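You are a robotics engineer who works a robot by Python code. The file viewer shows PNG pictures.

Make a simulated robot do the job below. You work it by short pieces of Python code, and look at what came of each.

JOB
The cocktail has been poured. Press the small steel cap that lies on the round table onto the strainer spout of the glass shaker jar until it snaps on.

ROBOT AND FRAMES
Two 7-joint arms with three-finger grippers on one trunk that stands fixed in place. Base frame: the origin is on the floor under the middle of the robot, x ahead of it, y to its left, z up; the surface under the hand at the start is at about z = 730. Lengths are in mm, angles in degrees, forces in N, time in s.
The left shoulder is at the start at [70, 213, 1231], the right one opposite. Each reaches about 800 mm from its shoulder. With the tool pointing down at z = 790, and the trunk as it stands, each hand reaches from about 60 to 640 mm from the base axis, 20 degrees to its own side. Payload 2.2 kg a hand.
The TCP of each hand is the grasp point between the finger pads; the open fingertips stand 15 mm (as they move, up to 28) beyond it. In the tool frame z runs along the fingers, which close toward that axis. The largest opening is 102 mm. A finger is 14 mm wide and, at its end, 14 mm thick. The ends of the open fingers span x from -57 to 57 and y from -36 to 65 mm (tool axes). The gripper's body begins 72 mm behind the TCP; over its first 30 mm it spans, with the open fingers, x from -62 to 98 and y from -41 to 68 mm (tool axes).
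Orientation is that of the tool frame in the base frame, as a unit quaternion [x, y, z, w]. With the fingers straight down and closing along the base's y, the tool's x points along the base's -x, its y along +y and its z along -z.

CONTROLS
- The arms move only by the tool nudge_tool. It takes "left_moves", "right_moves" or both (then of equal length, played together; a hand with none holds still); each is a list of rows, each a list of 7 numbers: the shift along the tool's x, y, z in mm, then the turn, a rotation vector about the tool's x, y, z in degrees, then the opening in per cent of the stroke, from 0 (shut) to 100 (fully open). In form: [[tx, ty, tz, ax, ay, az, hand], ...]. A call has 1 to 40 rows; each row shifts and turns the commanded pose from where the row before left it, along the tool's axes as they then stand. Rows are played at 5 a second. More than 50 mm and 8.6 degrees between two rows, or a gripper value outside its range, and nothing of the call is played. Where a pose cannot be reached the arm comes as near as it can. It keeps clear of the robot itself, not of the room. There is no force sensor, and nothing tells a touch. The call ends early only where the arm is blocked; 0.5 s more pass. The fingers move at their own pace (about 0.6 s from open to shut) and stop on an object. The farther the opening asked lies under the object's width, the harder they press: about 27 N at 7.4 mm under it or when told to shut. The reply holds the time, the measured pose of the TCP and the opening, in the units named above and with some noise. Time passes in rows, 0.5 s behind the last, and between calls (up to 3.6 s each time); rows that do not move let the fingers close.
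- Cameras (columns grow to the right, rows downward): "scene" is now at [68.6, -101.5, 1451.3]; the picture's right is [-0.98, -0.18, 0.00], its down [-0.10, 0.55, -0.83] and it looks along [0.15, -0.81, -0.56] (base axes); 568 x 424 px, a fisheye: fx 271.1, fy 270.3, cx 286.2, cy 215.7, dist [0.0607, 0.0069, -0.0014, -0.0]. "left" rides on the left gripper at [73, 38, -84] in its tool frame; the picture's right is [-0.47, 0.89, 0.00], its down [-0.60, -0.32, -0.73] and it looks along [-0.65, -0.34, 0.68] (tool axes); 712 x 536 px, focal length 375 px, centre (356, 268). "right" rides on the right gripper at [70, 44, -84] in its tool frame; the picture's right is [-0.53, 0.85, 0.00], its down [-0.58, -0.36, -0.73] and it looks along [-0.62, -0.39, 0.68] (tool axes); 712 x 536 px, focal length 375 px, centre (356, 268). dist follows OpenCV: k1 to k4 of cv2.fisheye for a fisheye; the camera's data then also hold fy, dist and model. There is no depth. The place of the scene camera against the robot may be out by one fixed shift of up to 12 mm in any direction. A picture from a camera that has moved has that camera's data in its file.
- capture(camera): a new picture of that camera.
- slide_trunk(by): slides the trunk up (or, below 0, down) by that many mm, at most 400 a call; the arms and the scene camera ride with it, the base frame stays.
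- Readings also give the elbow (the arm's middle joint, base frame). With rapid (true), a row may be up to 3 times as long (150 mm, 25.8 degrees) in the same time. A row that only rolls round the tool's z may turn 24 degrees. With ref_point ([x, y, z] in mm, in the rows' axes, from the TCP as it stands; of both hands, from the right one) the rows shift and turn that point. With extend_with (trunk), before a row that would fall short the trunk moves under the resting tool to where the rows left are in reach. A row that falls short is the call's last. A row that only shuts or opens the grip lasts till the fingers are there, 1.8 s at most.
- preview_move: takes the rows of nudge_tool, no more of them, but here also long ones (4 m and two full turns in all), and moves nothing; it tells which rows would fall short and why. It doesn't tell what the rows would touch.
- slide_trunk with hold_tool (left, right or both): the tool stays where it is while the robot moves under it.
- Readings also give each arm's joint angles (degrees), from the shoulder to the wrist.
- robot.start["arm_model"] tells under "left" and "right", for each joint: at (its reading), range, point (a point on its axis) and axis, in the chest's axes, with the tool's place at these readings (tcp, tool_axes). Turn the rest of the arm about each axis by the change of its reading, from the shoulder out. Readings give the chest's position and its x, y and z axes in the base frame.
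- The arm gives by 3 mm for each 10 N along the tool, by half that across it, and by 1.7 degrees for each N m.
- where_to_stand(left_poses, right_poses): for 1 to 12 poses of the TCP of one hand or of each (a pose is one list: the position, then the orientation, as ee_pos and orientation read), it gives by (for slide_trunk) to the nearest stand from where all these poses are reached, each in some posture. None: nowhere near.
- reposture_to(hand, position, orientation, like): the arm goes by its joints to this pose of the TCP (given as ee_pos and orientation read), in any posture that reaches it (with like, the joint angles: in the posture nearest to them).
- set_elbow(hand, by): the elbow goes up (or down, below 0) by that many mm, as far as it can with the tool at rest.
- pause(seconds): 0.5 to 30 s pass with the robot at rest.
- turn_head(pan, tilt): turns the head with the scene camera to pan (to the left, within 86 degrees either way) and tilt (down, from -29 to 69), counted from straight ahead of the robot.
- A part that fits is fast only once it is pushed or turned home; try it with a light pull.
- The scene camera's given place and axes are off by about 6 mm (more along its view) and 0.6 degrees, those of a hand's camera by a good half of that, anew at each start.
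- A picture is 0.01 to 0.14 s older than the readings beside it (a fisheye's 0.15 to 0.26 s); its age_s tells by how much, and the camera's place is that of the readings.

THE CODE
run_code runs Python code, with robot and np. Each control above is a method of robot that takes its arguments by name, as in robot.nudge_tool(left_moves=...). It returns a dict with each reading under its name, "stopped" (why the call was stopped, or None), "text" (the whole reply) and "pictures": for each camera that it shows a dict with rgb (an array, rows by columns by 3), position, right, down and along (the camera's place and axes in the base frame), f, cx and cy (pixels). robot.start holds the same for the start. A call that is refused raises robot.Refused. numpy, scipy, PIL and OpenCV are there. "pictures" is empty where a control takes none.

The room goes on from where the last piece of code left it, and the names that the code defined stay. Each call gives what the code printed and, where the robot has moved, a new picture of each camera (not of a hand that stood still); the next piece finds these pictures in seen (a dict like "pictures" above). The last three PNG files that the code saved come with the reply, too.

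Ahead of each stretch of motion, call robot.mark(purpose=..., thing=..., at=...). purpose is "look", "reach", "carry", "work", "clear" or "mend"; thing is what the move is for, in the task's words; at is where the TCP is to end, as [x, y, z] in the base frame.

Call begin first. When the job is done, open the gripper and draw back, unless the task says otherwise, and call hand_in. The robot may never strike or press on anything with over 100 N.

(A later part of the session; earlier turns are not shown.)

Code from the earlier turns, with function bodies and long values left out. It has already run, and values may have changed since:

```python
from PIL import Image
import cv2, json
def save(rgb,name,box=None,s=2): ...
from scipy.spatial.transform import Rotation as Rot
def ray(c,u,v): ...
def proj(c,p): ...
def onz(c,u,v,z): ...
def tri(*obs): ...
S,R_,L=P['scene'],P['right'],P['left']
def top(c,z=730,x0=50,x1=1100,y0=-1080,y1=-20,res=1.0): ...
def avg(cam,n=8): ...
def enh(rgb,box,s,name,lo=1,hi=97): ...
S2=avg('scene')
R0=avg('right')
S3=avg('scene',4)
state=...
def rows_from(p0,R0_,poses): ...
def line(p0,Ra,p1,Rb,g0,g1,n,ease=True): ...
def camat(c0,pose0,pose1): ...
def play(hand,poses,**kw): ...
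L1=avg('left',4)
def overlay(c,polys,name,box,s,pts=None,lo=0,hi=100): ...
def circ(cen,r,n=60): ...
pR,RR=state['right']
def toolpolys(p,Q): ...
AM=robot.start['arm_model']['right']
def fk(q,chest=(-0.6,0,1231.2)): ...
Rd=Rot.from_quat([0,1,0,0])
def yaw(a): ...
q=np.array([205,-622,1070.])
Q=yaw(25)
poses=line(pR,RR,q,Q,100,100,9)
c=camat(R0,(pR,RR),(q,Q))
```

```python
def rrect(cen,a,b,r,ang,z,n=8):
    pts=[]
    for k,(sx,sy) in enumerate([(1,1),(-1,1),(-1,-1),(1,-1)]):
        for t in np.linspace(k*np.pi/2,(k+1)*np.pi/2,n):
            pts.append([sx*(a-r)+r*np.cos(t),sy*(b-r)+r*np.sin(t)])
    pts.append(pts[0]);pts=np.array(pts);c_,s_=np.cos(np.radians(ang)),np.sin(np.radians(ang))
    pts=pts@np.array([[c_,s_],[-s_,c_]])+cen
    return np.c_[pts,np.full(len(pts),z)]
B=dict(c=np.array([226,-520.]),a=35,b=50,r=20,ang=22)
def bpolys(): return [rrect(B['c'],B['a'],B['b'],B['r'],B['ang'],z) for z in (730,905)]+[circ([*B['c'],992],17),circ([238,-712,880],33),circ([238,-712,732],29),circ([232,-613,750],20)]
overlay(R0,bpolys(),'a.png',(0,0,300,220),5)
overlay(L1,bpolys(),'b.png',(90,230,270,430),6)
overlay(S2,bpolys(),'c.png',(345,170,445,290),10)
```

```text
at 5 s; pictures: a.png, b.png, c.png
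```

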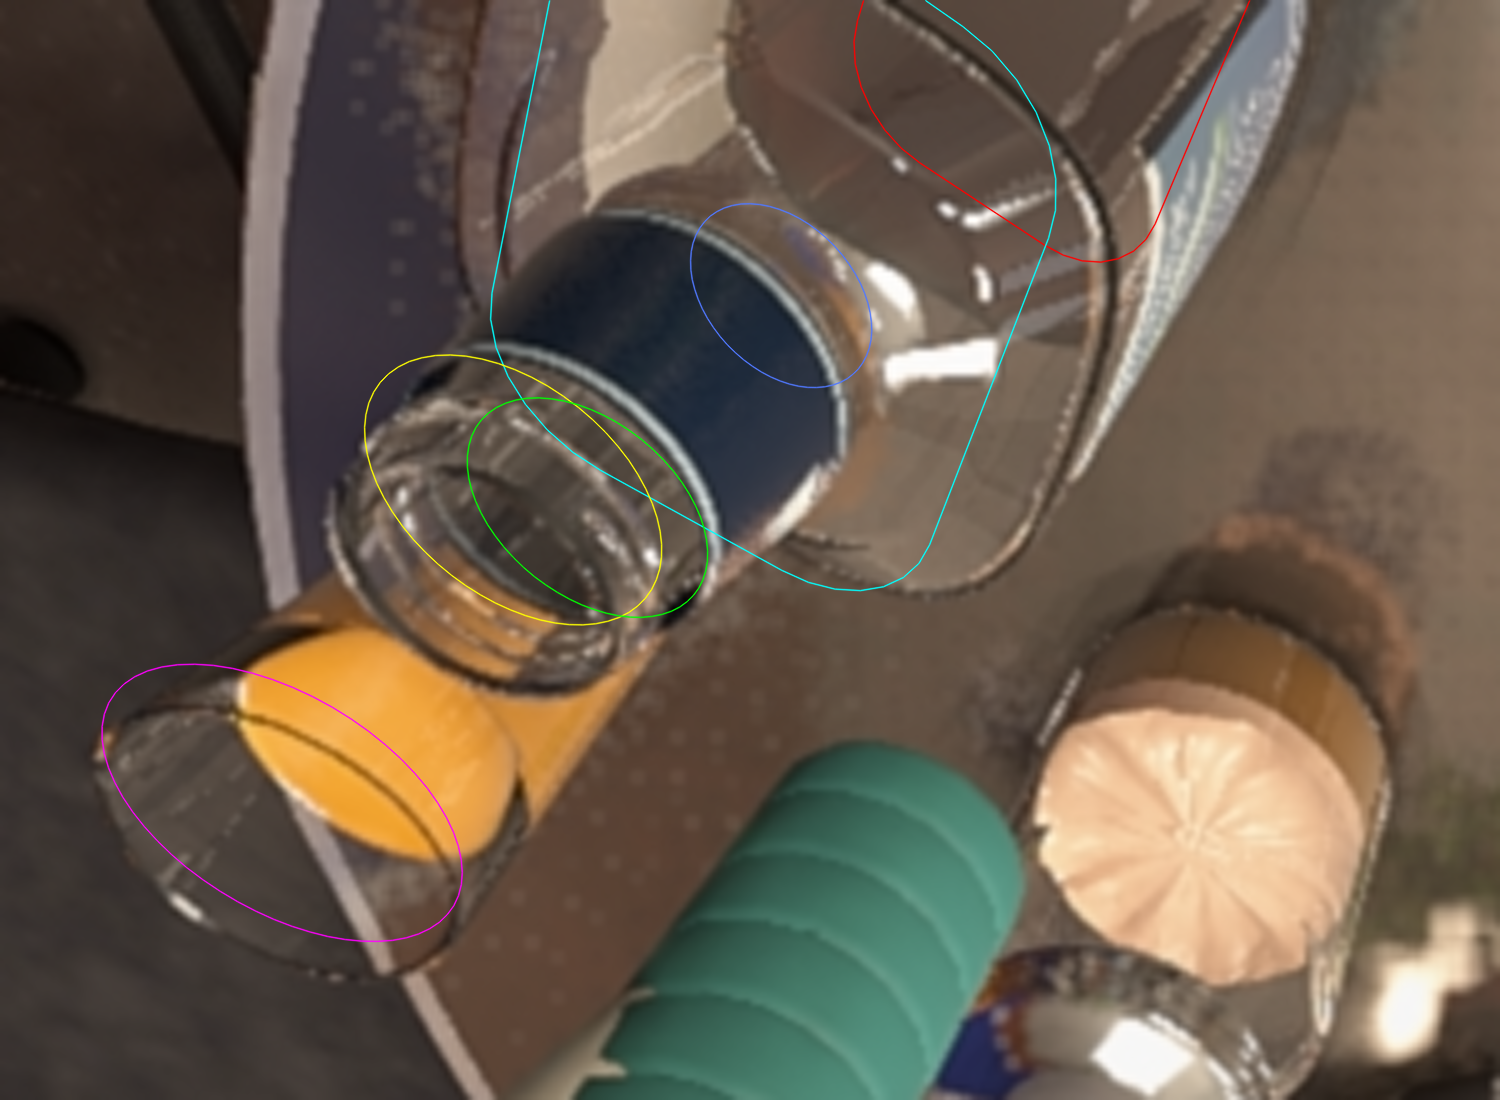

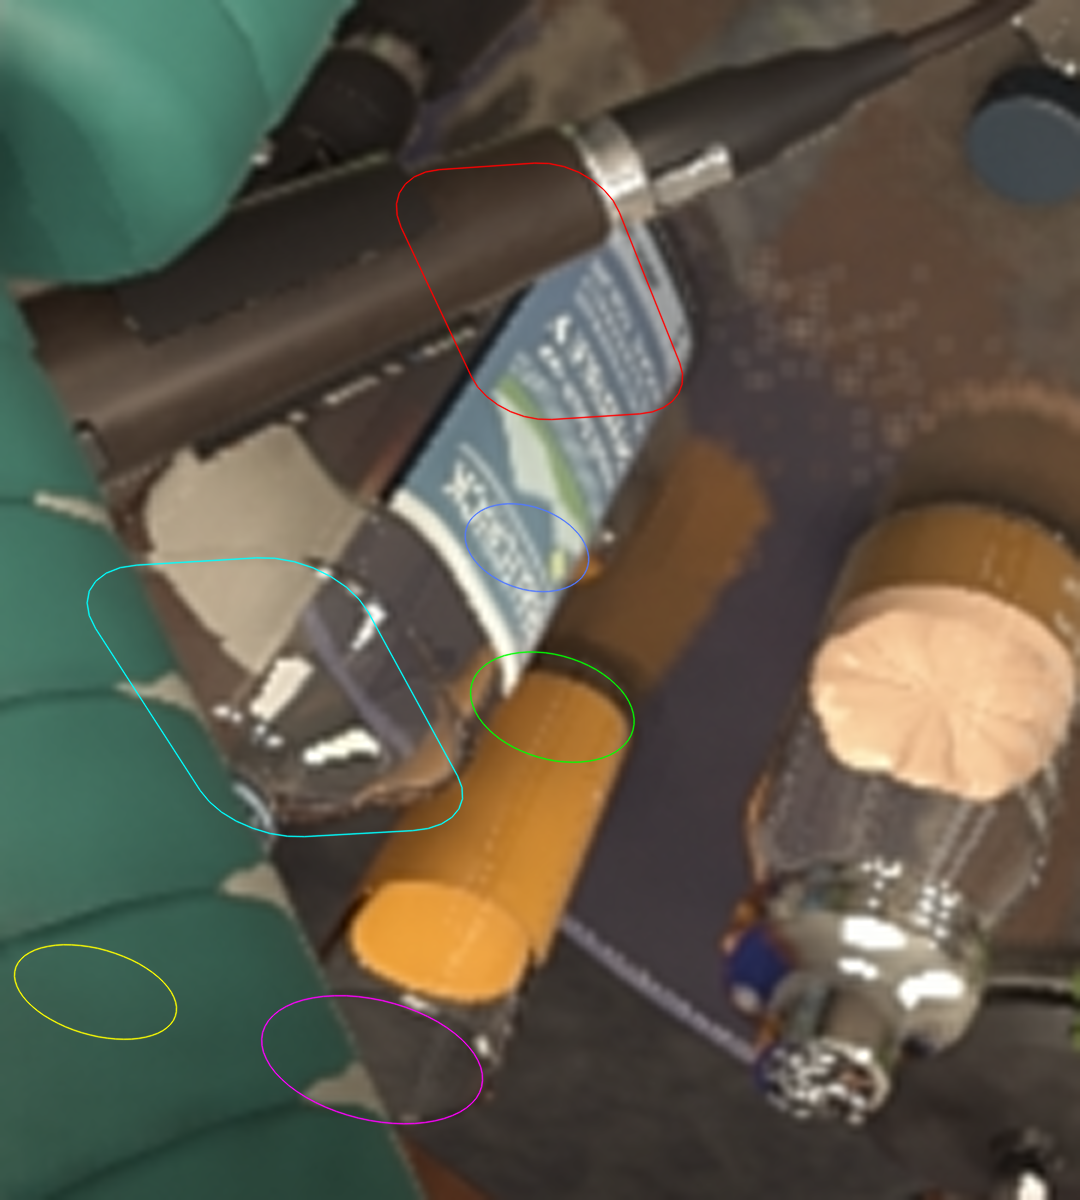

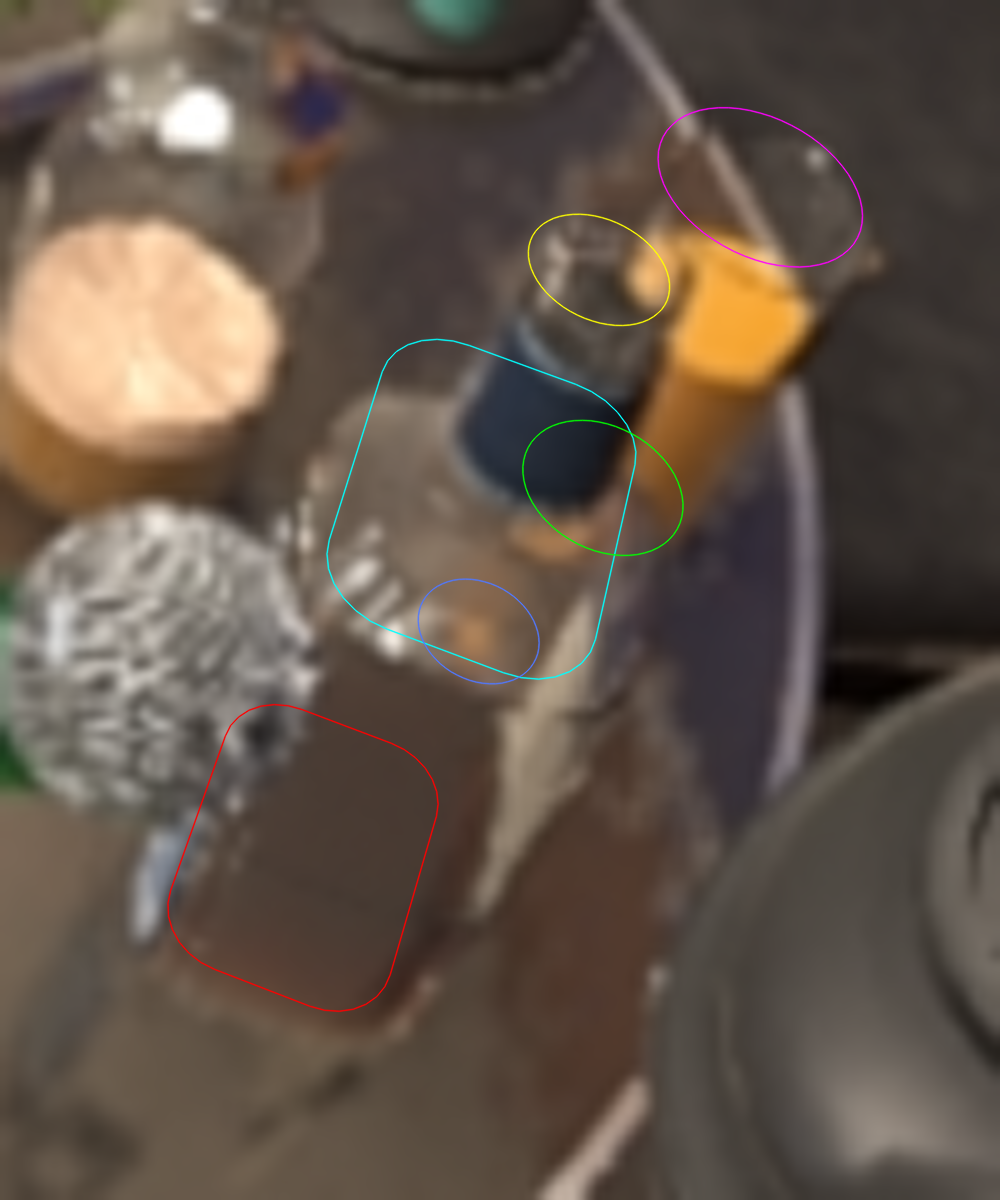

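```python
q1=np.array([290,-500,1105.]);Q1=yaw(-60)
q2=np.array([237,-615,1070.]);Q2=yaw(-183)
seg1=line(pR,RR,q1,Q1,100,85,9)
seg2=line(q1,Q1,q2,Q2,85,60,19)
pv=robot.preview_move(right_moves=rows_from(pR,RR,seg1+seg2));print(pv['text'])
for q,Q in((q1,Q1),(q2,Q2)):
    c=camat(R0,(pR,RR),(q,Q))
    print(c['position'],proj(c,np.array([[237,-613,745],[230,-523,992],[240,-714,880],[380,-615,920],[380,-615,730]])).round().tolist())
print(np.abs(np.array(rows_from(pR,RR,seg1+seg2))).max(0))
```

```text
every row is in reach
[ 292.65248982 -418.79424714 1188.2       ] [[316.0, 108.0], [253.0, 143.0], [320.0, 248.0], [466.0, 193.0], [435.0, 99.0]]
[ 303.66022538 -661.45238802 1153.2       ] [[355.0, -0.0], [232.0, 229.0], [504.0, -75.0], [125.0, -280.0], [239.0, -208.0]]
[10.04279887 16.97696682  6.6064155   0.          0.          8.54277866
 98.94051399]
at 5 s; pictures: scene
```

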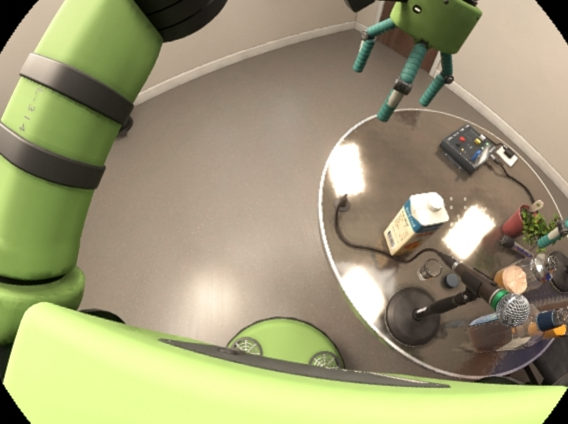

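```python
q1=np.array([305,-568,1100.]);Q1=yaw(-90)
seg1=line(pR,RR,q1,Q1,100,100,14)
print(robot.preview_move(right_moves=rows_from(pR,RR,seg1))['text'])
robot.mark(purpose="reach",thing="small steel cap",at=[237,-613,760])
r=play('right',seg1)
R1=avg('right',6);r1=r
save(R1['rgb'],'a.png',(170,0,600,260),3.5)
```

```text
every row is in reach
stopped None t 8.3 [306.3, -567.8, 1100.7] [0.706, 0.708, 0.002, -0.002] gap 99.6 [48.4, 106.7, -44.9, 95.1, -78.3, 93.6, -96.9] elbow [35.1, -506.8, 1292.2] chest [-0.2, -0.5, 1231.2]
cmd [ 305. -568. 1100.] err [1.3 0.2 0.7] [0.32 0.   0.16]
at 8 s; pictures: scene, right, a.png
```

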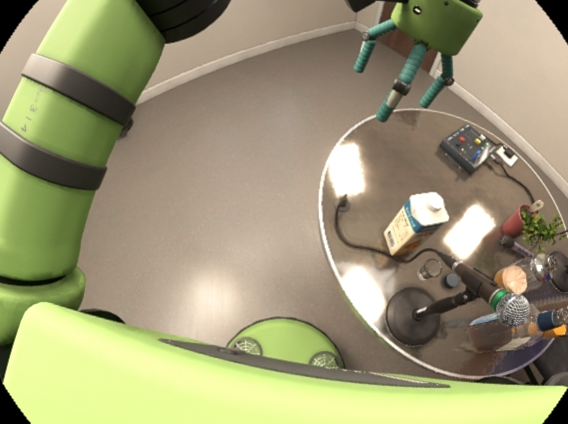

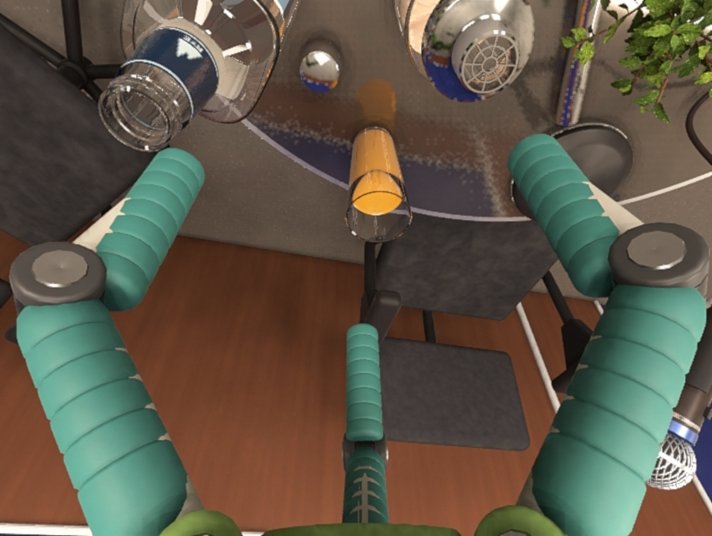

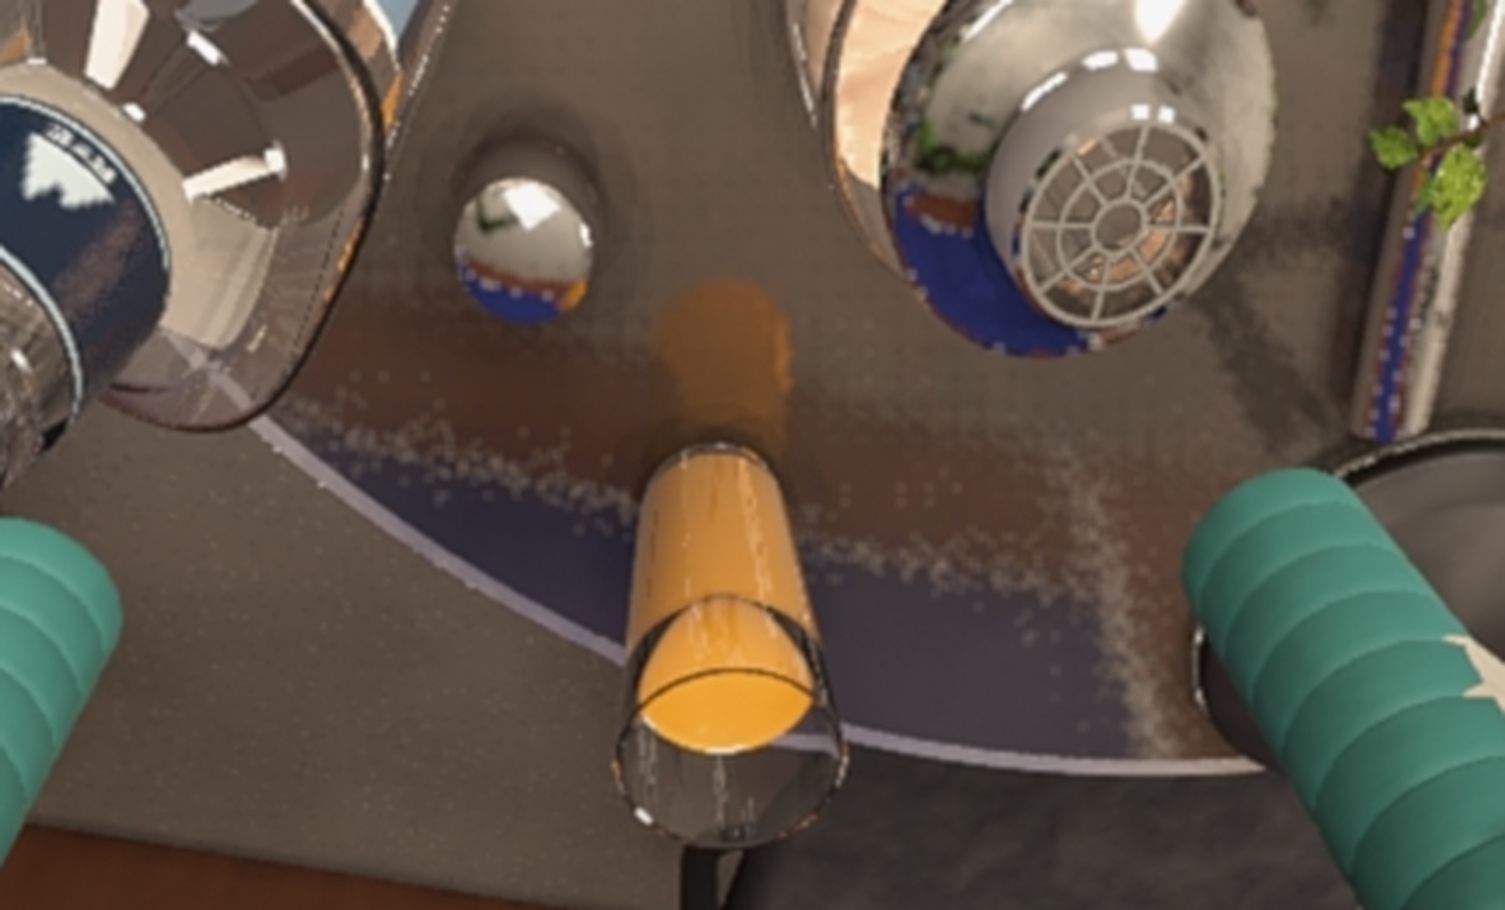

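```python
enh(R1['rgb'],(285,25,355,105),14,'a.png',lo=0,hi=90)
enh(R1['rgb'],(440,10,540,110),12,'b.png',lo=0,hi=99)
enh(R0['rgb'],(180,195,250,265),16,'c.png',lo=0,hi=99)
print({a:b for a,b in R1.items() if a!='rgb'})
```

```text
{'position': array([ 349.9, -496.3, 1184.5]), 'right': array([ 0.8476, -0.5306, -0.002 ]), 'down': array([-0.3622, -0.5813,  0.7285]), 'along': array([-0.3878, -0.6168, -0.6849]), 'f': 375.3, 'cx': 356.0, 'cy': 268.0, 'age_s': 0.039}
at 8 s; pictures: a.png, b.png, c.png
```

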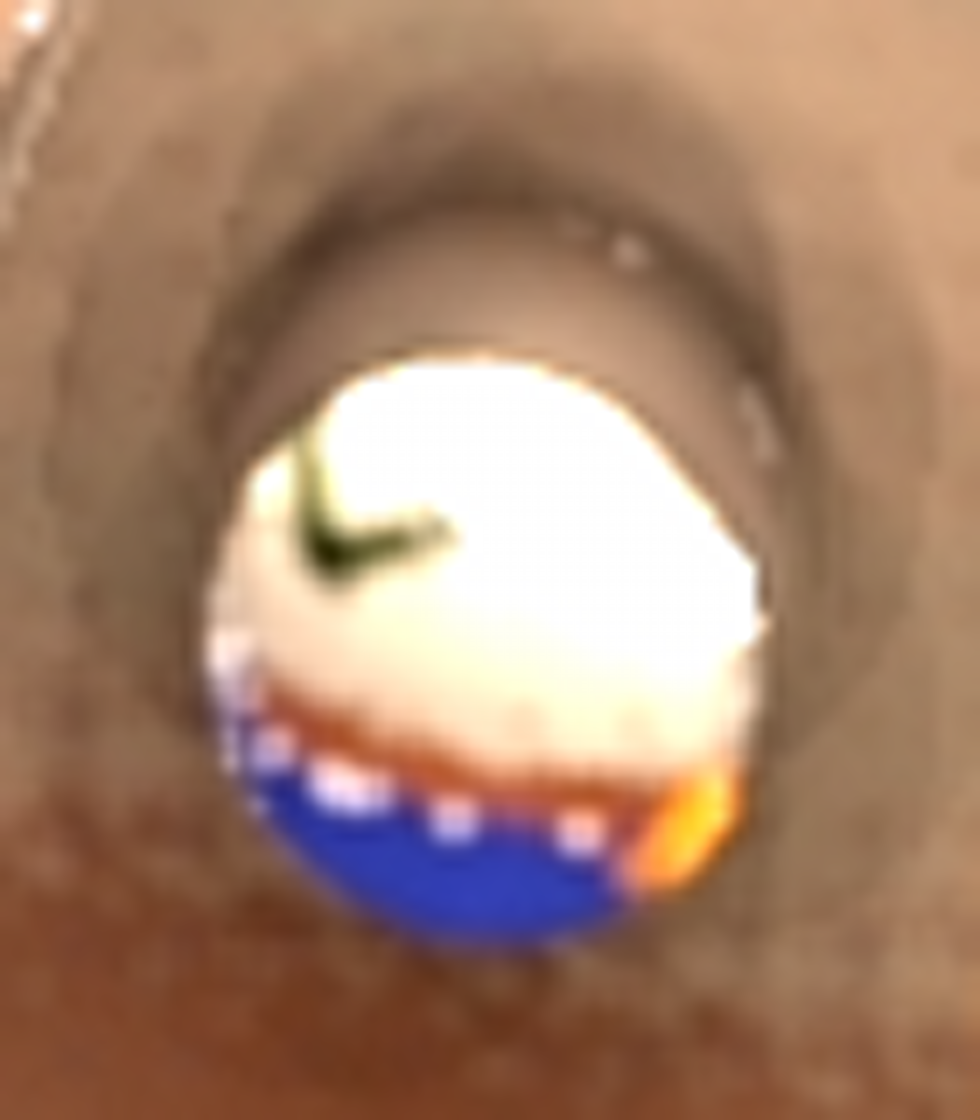

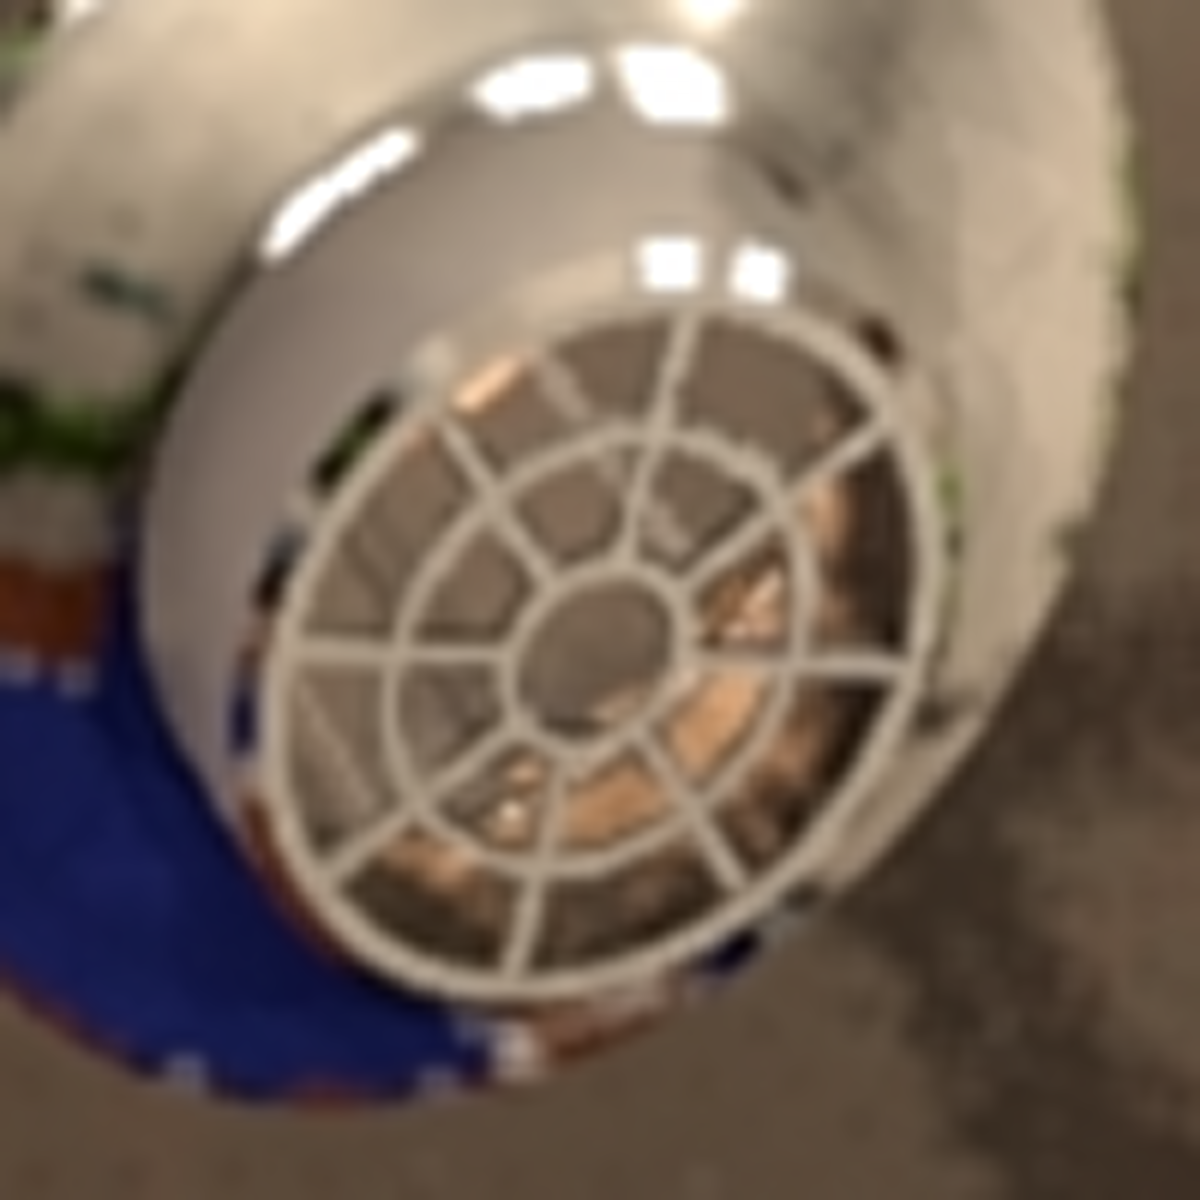

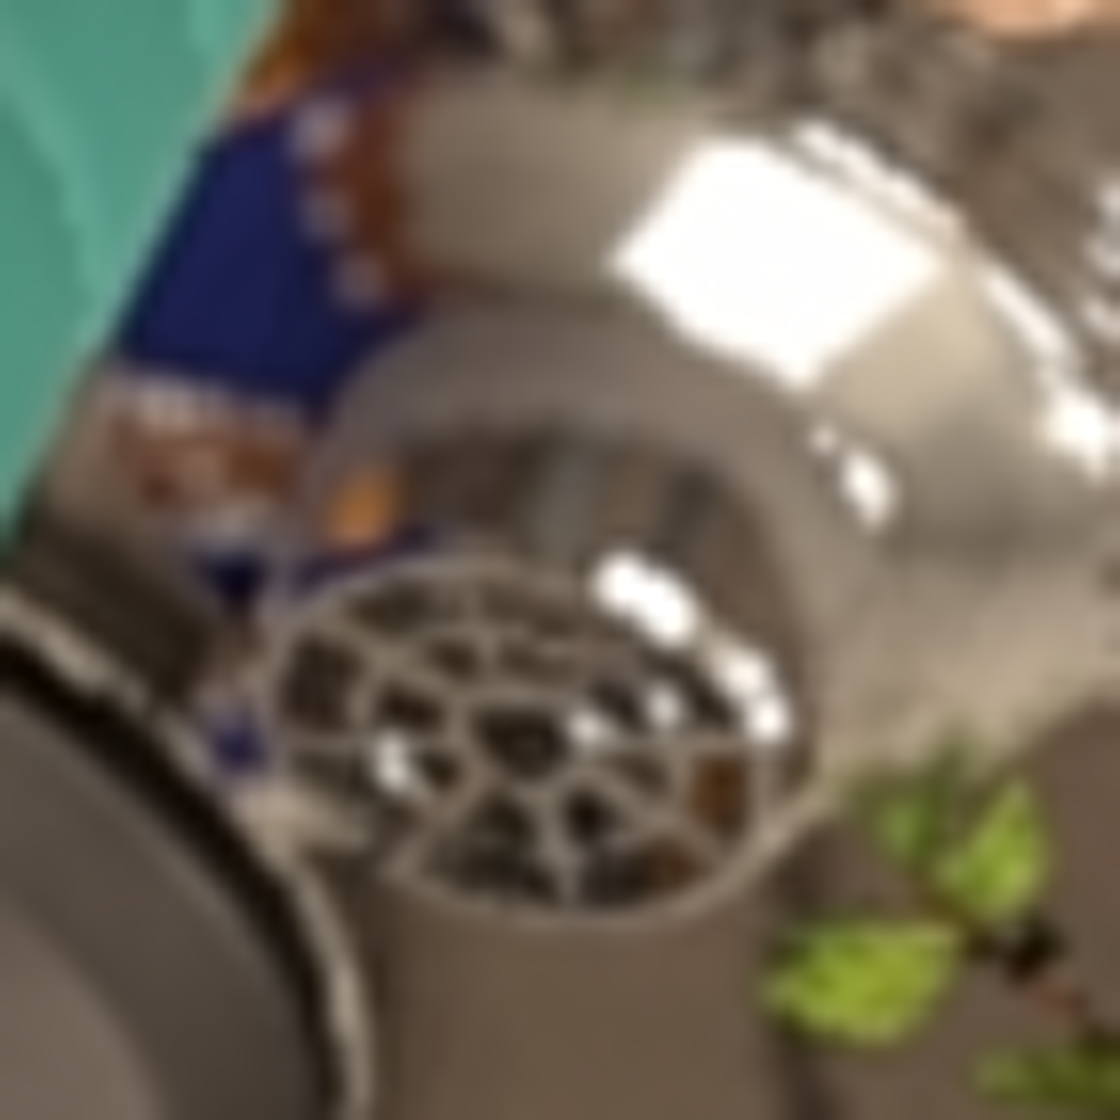

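```python
def zp(box0,s,x,y): return (box0[0]+(x+0.5)/s-0.5,box0[1]+(y+0.5)/s-0.5)
sp1=zp((440,10),12,597,660);sp0=zp((180,195),16,523,744);spL=zp((130,280),7,685,908)
print('spout',tri((R0,*sp0),(R1,*sp1)),tri((R0,*sp0),(R1,*sp1),(L1,*spL)))
print('juice',tri((R0,*zp((0,0),4,303,592)),(R1,*zp((170,0),3.5,724,672))))
print('glass rim',tri((R0,*zp((0,0),4,224,672)),(R1,*zp((170,0),3.5,731,757))))
print('bottle mouth',tri((R0,*zp((0,0),5,492,585)),(R1,135,115)))
cap=np.array([239,-611.])
def cappolys(c,z0=730,r=20,h=28): return [circ([*c,z0],r),circ([*c,z0+h],r)]
print(onz(R1,*zp((285,25),14,490,655),760),onz(R1,*zp((285,25),14,500,200),730))
B=dict(c=np.array([231,-520.]),a=43,b=43,r=18,ang=22)
def bpolys(): return [rrect(B['c'],B['a'],B['b'],B['r'],B['ang'],z) for z in (730,890)]+[circ([*B['c'],1003],17),circ([240,-716,888],33)]+cappolys(cap)
overlay(R1,bpolys(),'a.png',(80,0,440,260),4)
overlay(R0,bpolys(),'b.png',(0,0,300,220),5)
```

```text
spout (array([ 375.6, -607.1,  938.7]), [1.0, 1.0]) (array([ 379. , -614.4,  924.9]), [4.5, 2.8, 3.2])
juice (array([ 241. , -710.3,  847.6]), [0.8, 0.8])
glass rim (array([ 241.1, -711.6,  887.4]), [0.6, 0.6])
bottle mouth (array([ 230.1, -506.9, 1024.6]), [0.7, 0.7])
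[ 238.3141536  -600.03363416  760.        ] [ 250.37059343 -581.3129845   730.        ]
at 8 s; pictures: a.png, b.png
```

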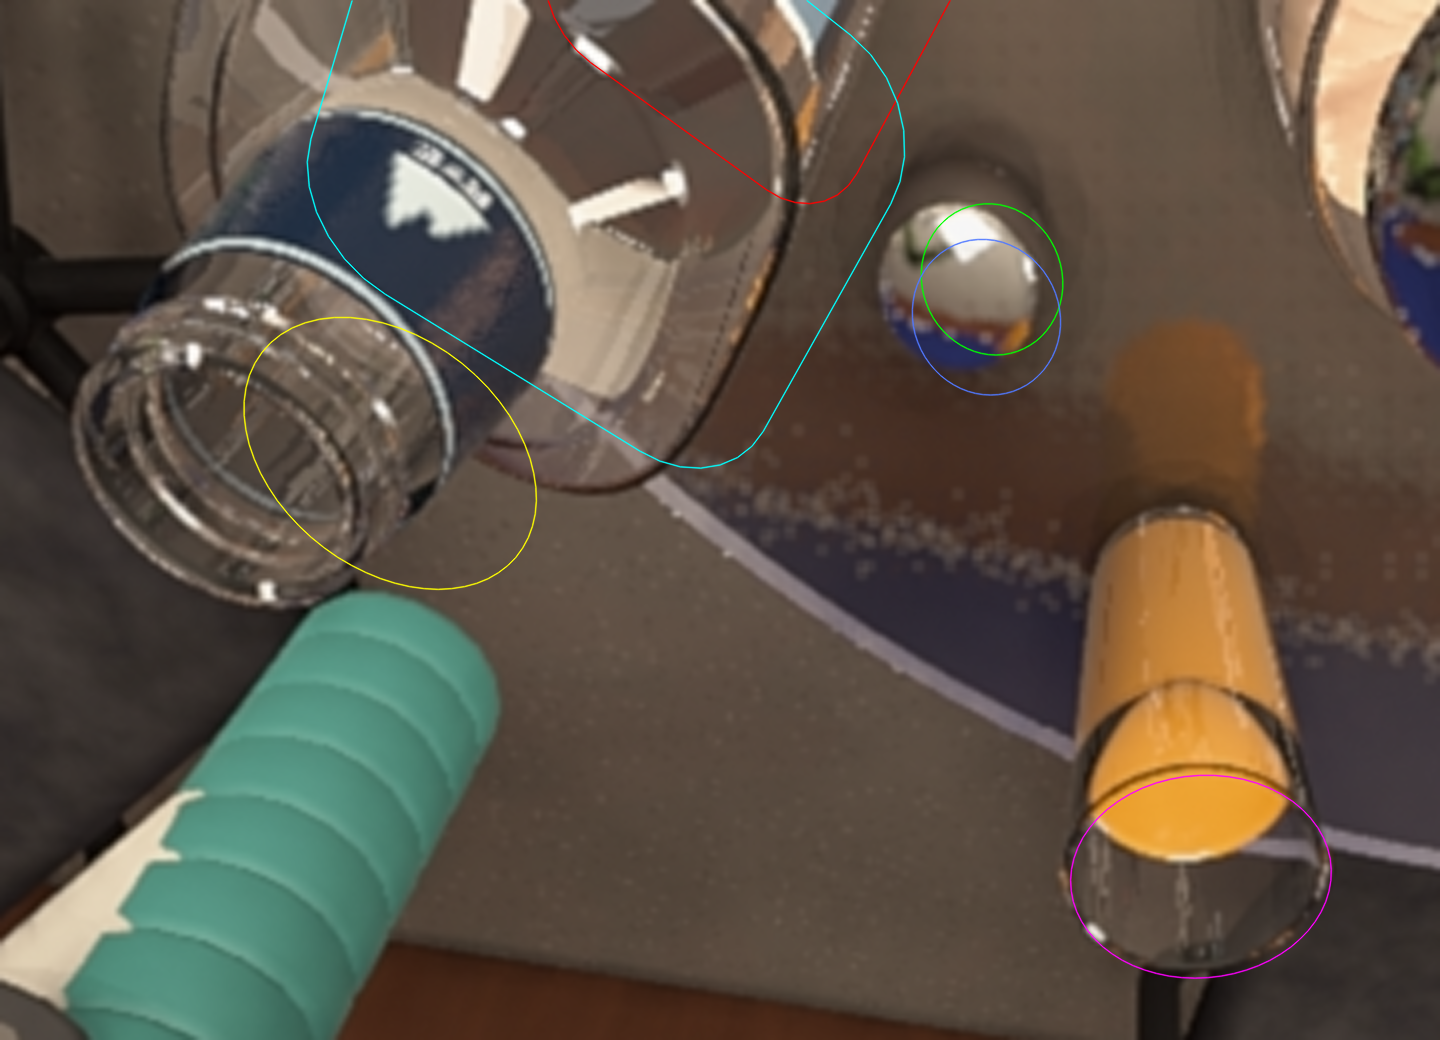

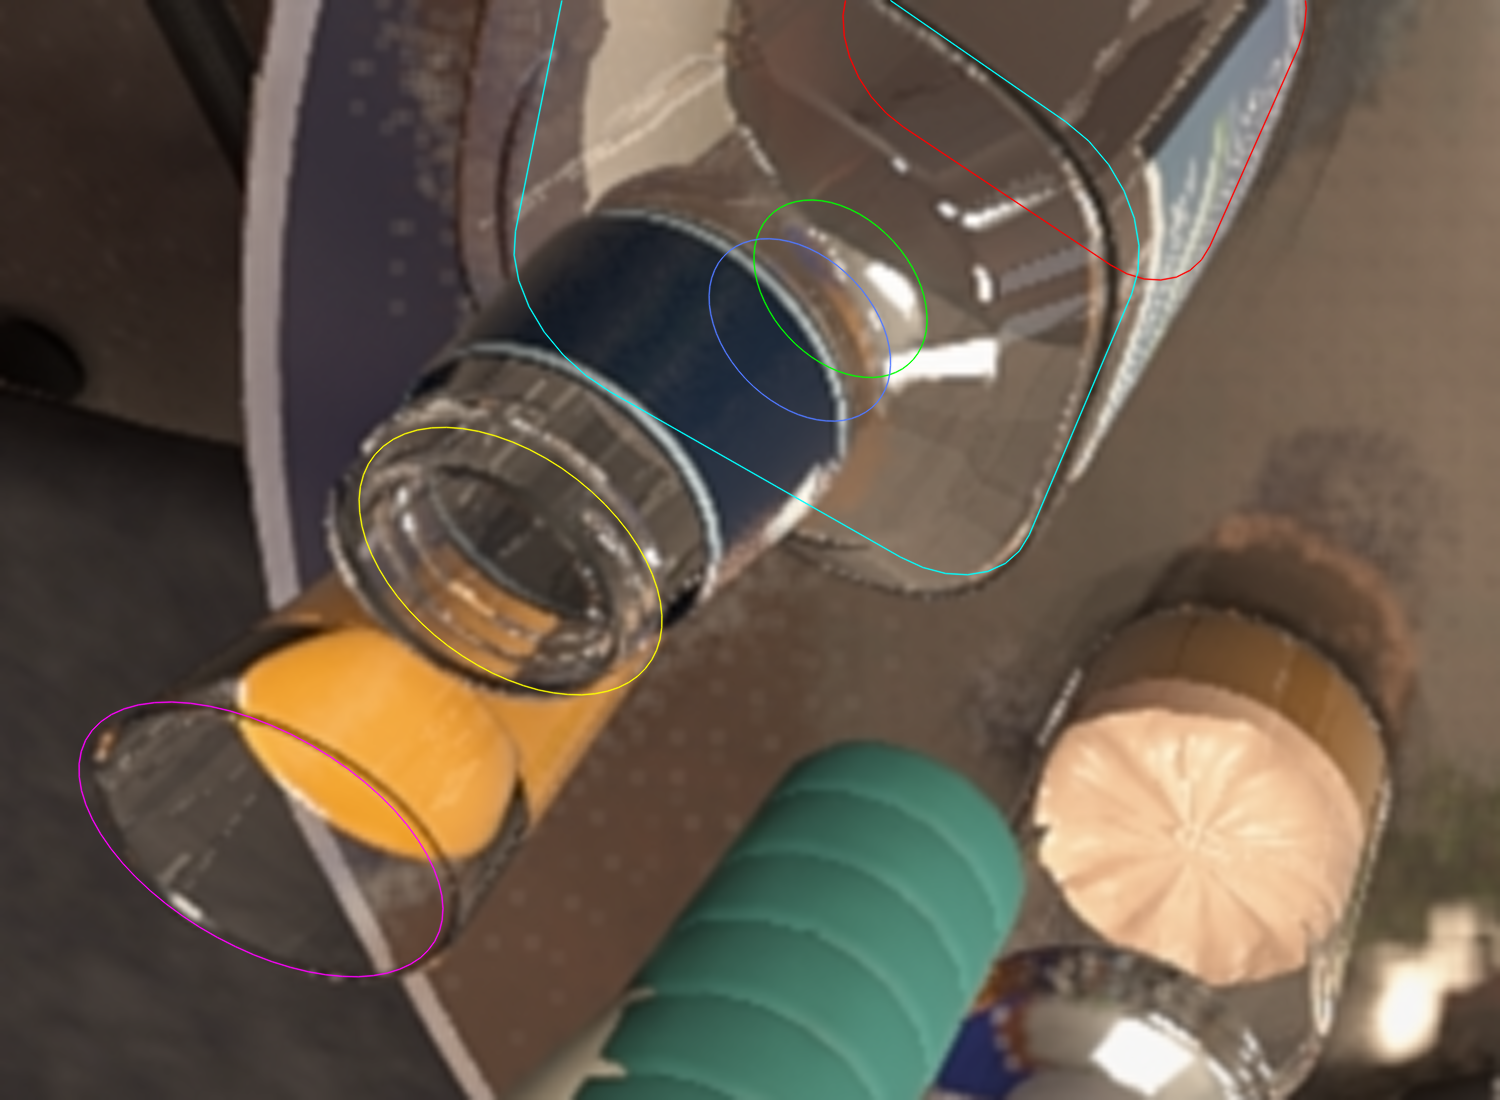

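```python
B=dict(c=np.array([230,-507.]),a=44,b=44,r=20,ang=20)
cap=np.array([239.5,-599.])
def bpolys(): return [rrect(B['c'],B['a'],B['b'],B['r'],B['ang'],z) for z in (730,912)]+[circ([*B['c'],1024],16),circ([241,-711.5,887],33)]+cappolys(cap,730,21,27)
overlay(R1,bpolys(),'a.png',(80,0,440,260),4)
overlay(R0,bpolys(),'b.png',(0,0,300,220),5)
overlay(S3,bpolys(),'c.png',(450,280,568,370),10)
```

```text
at 8 s; pictures: a.png, b.png, c.png
```

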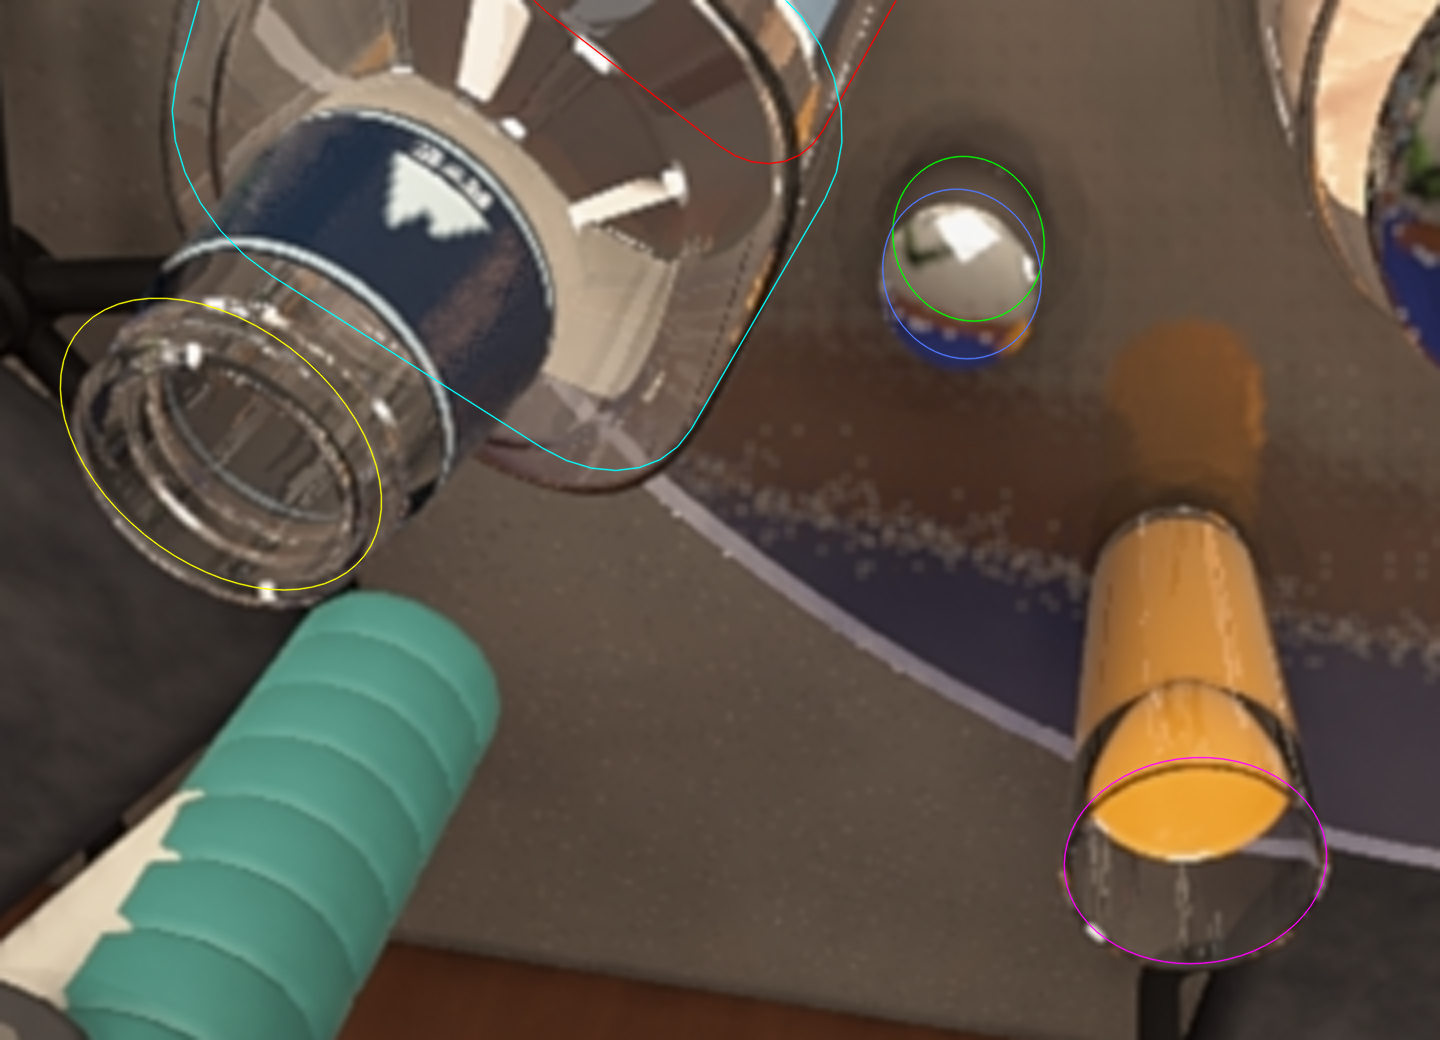

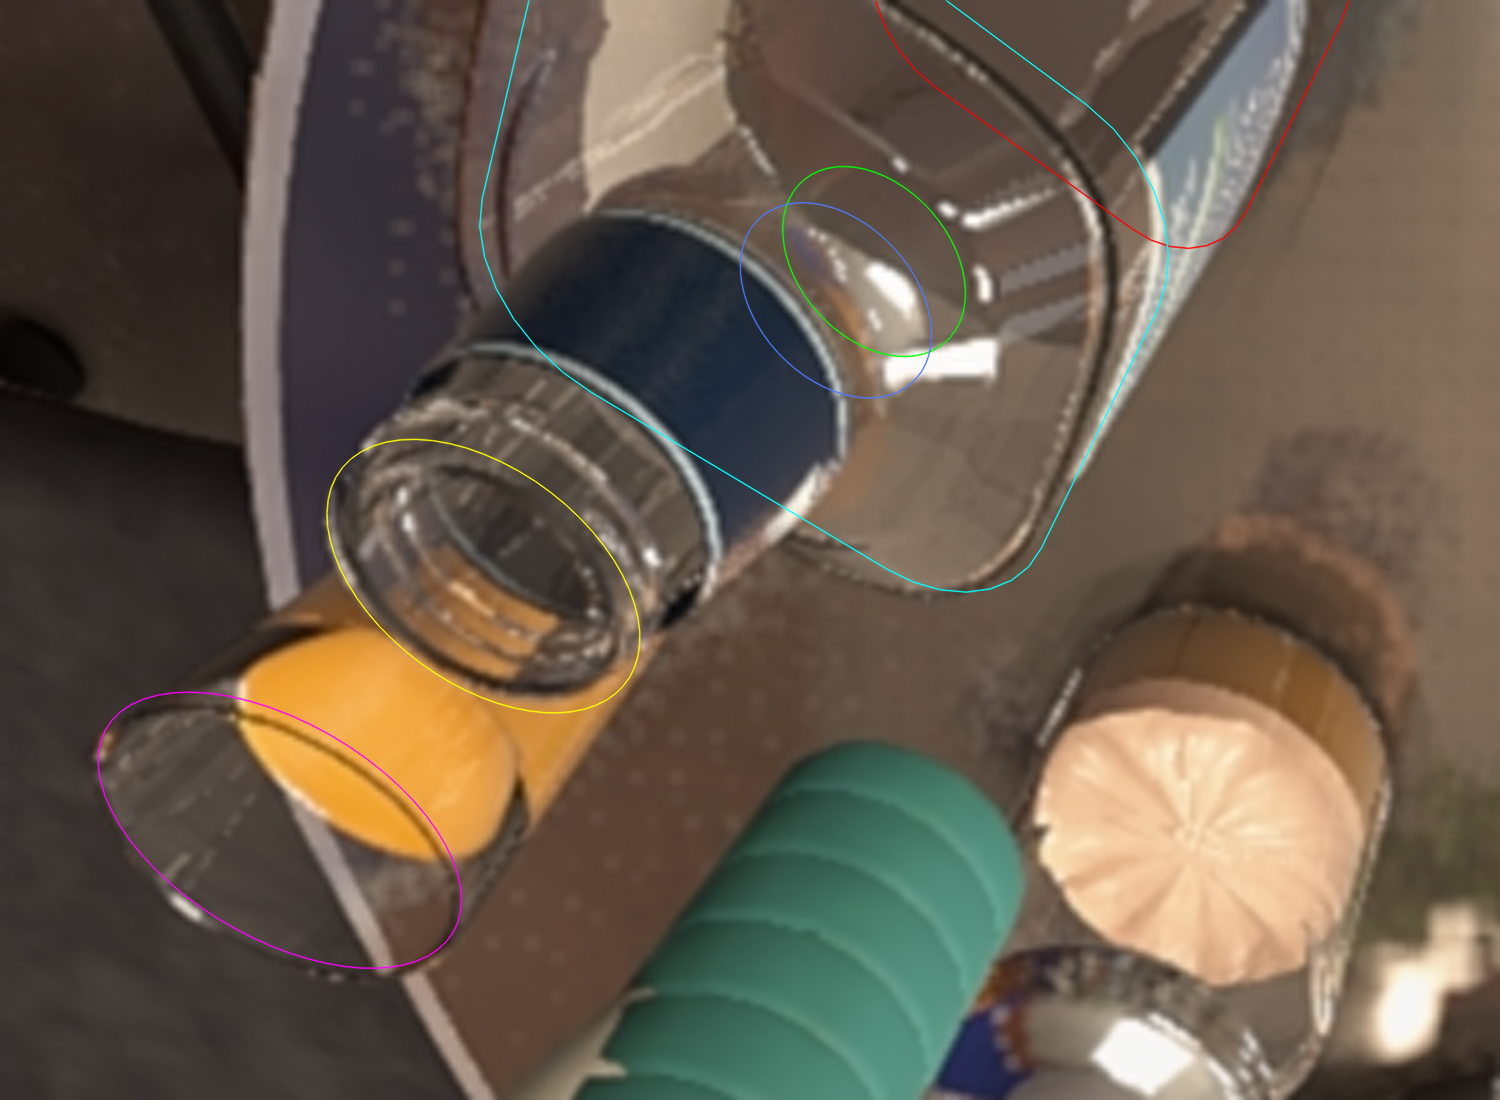

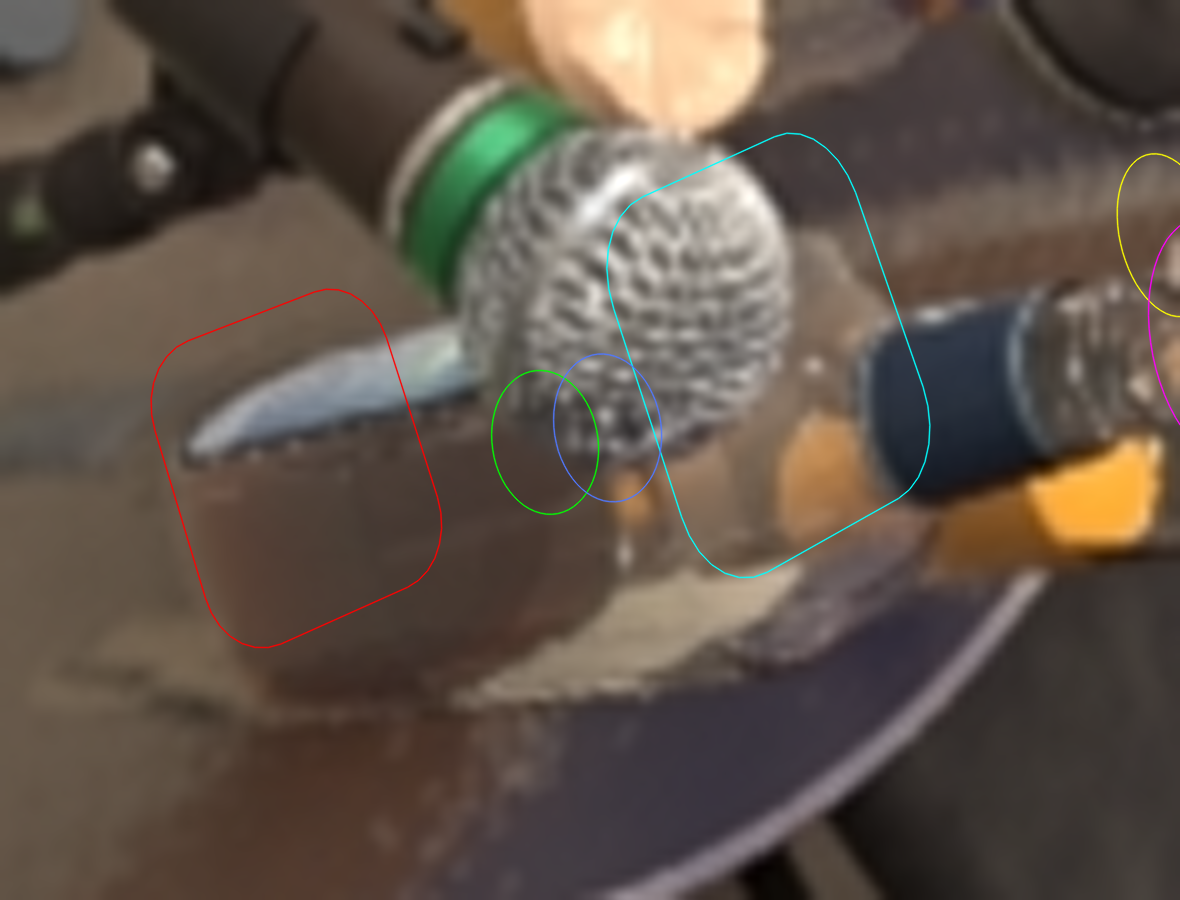

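```python
print(pv.keys())
print(fk(r1['right_joint angles'])[0],fk(r1['right_joint angles'])[2][3])
def segd(a,b,P):
    P=np.atleast_2d(P);ab=b-a;t=np.clip((P-a)@ab/(ab@ab),0,1);return np.linalg.norm(P-(a+t[:,None]*ab),axis=1).min()
neck=np.vstack([circ([229.5,-508,z],19,24) for z in np.arange(930,1026,5)]+[rrect(np.array([229.5,-508]),43,43,20,18,z) for z in np.arange(740,915,10)])
from scipy.optimize import least_squares
lo=np.array(AM['range'])[:,0];hi=np.array(AM['range'])[:,1]
def ik(p,Q,cz,ez,q0):
    def f(q):
        t,M,pts,ax=fk(q,(-0.4,0,cz))
        return np.r_[t-p,200*(Rot.from_matrix(M)*Q.inv()).as_rotvec(),0.2*(pts[3][2]-ez)]
    s=least_squares(f,np.clip(q0,lo+1e-3,hi-1e-3),bounds=(lo,hi));return s.x,s.cost
g=np.array([241,-603,760.]);Qg=yaw(-183)
for cz in (1231,1150,1080,1000,920):
    q0=np.array(r1['right_joint angles'],float);q0[6]=-20
    for ez in (cz+40,cz,cz-40,cz-80,cz-120,cz-160,cz-200):
        q,cst=ik(g,Qg,cz,ez,q0)
        if cst>1: continue
        t,M,pts,ax=fk(q,(-0.4,0,cz))
        print(cz,ez,q.round(),pts[3].round(),'forearm axis dist',round(segd(pts[4],pts[5],neck)),'wrist axis',round(segd(pts[5]-40*ax[5],pts[5]+40*ax[5],neck)))
```

```text
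dict_keys(['stopped', 'text', 'every row is in reach', 'pictures'])
[ 305.11193589 -567.34956569 1100.89757832] [  32.58104642 -507.96528201 1291.03339829]
1231 1191 [ 12.  87. -67.  74. -74.  37. -19.] [  90. -513. 1191.] forearm axis dist 65 wrist axis 45
1231 1151 [-35.  75.  -2.  74. -93.  51. -16.] [  48. -505. 1151.] forearm axis dist 67 wrist axis 44
1231 1111 [ -33.   65.   11.   74. -106.   62.  -19.] [  26. -488. 1111.] forearm axis dist 65 wrist axis 45
1231 1071 [ -27.   55.   21.   74. -118.   72.  -23.] [  18. -465. 1071.] forearm axis dist 61 wrist axis 47
1231 1031 [ -20.   45.   31.   74. -131.   82.  -30.] [  24. -436. 1031.] forearm axis dist 54 wrist axis 51
1150 1190 [ -2. 102. -54.  87. -65.  36. -19.] [  88. -513. 1190.] forearm axis dist 65 wrist axis 45
1150 1150 [  69.  100. -110.   87.  -83.   50.  -13.] [  42. -515. 1150.] forearm axis dist 69 wrist axis 42
1150 1110 [ 108.  106. -137.   87.  -94.   61.  -13.] [  16. -509. 1110.] forearm axis dist 69 wrist axis 42
1150 1070 [ 127.  113. -143.   87. -103.   71.  -15.] [ 1.00e+00 -4.97e+02  1.07e+03] forearm axis dist 68 wrist axis 43
1150 1030 [ 139.  121. -143.   87. -112.   81.  -18.] [  -5. -481. 1030.] forearm axis dist 66 wrist axis 44
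1150 990 [ 149.  128. -141.   87. -122.   90.  -23.] [   0. -461.  990.] forearm axis dist 62 wrist axis 47
1150 950 [ 160.  137. -137.   87. -134.   99.  -30.] [  18. -435.  950.] forearm axis dist 55 wrist axis 51
1080 1120 [ 52. 107. -86.  94. -80.  57. -13.] [  22. -510. 1120.] forearm axis dist 69 wrist axis 42
1080 1080 [  83.  108. -106.   94.  -89.   67.  -12.] [   0. -508. 1080.] forearm axis dist 70 wrist axis 42
1080 1040 [ 107.  112. -120.   94.  -97.   77.  -13.] [ -12. -502. 1040.] forearm axis dist 69 wrist axis 42
1080 1000 [ 125.  117. -127.   94. -105.   86.  -15.] [ -15. -493. 1000.] forearm axis dist 68 wrist axis 43
1080 960 [ 139.  122. -130.   94. -114.   95.  -18.] [ -10. -480.  960.] forearm axis dist 66 wrist axis 44
1080 920 [ 152.  129. -131.   94. -124.  104.  -23.] [   5. -462.  920.] forearm axis dist 55 wrist axis 47
1080 880 [ 165.  136. -129.   94. -137.  114.  -31.] [  35. -438.  880.] forearm axis dist 37 wrist axis 52
1000 1040 [ 66. 113. -82.  97. -83.  75. -13.] [ -12. -502. 1040.] forearm axis dist 69 wrist axis 42
1000 1000 [ 89. 112. -94.  97. -90.  85. -12.] [ -19. -503. 1000.] forearm axis dist 70 wrist axis 42
1000 960 [ 110.  114. -106.   97.  -97.   94.  -13.] [ -19. -500.  960.] forearm axis dist 69 wrist axis 42
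1000 920 [ 129.  117. -114.   97. -105.  103.  -15.] [ -11. -494.  920.] forearm axis dist 62 wrist axis 43
1000 880 [ 146.  121. -121.   97. -114.  112.  -18.] [   6. -484.  880.] forearm axis dist 51 wrist axis 44
920 960 [ 71. 114. -70.  97. -82.  92. -13.] [ -19. -500.  960.] forearm axis dist 69 wrist axis 42
920 920 [ 93. 112. -82.  97. -90. 101. -12.] [ -15. -504.  920.] forearm axis dist 65 wrist axis 42
920 880 [117. 111. -95.  97. -98. 110. -13.] [  -4. -504.  880.] forearm axis dist 56 wrist axis 42
at 8 s; pictures: none, as the robot has not moved
```

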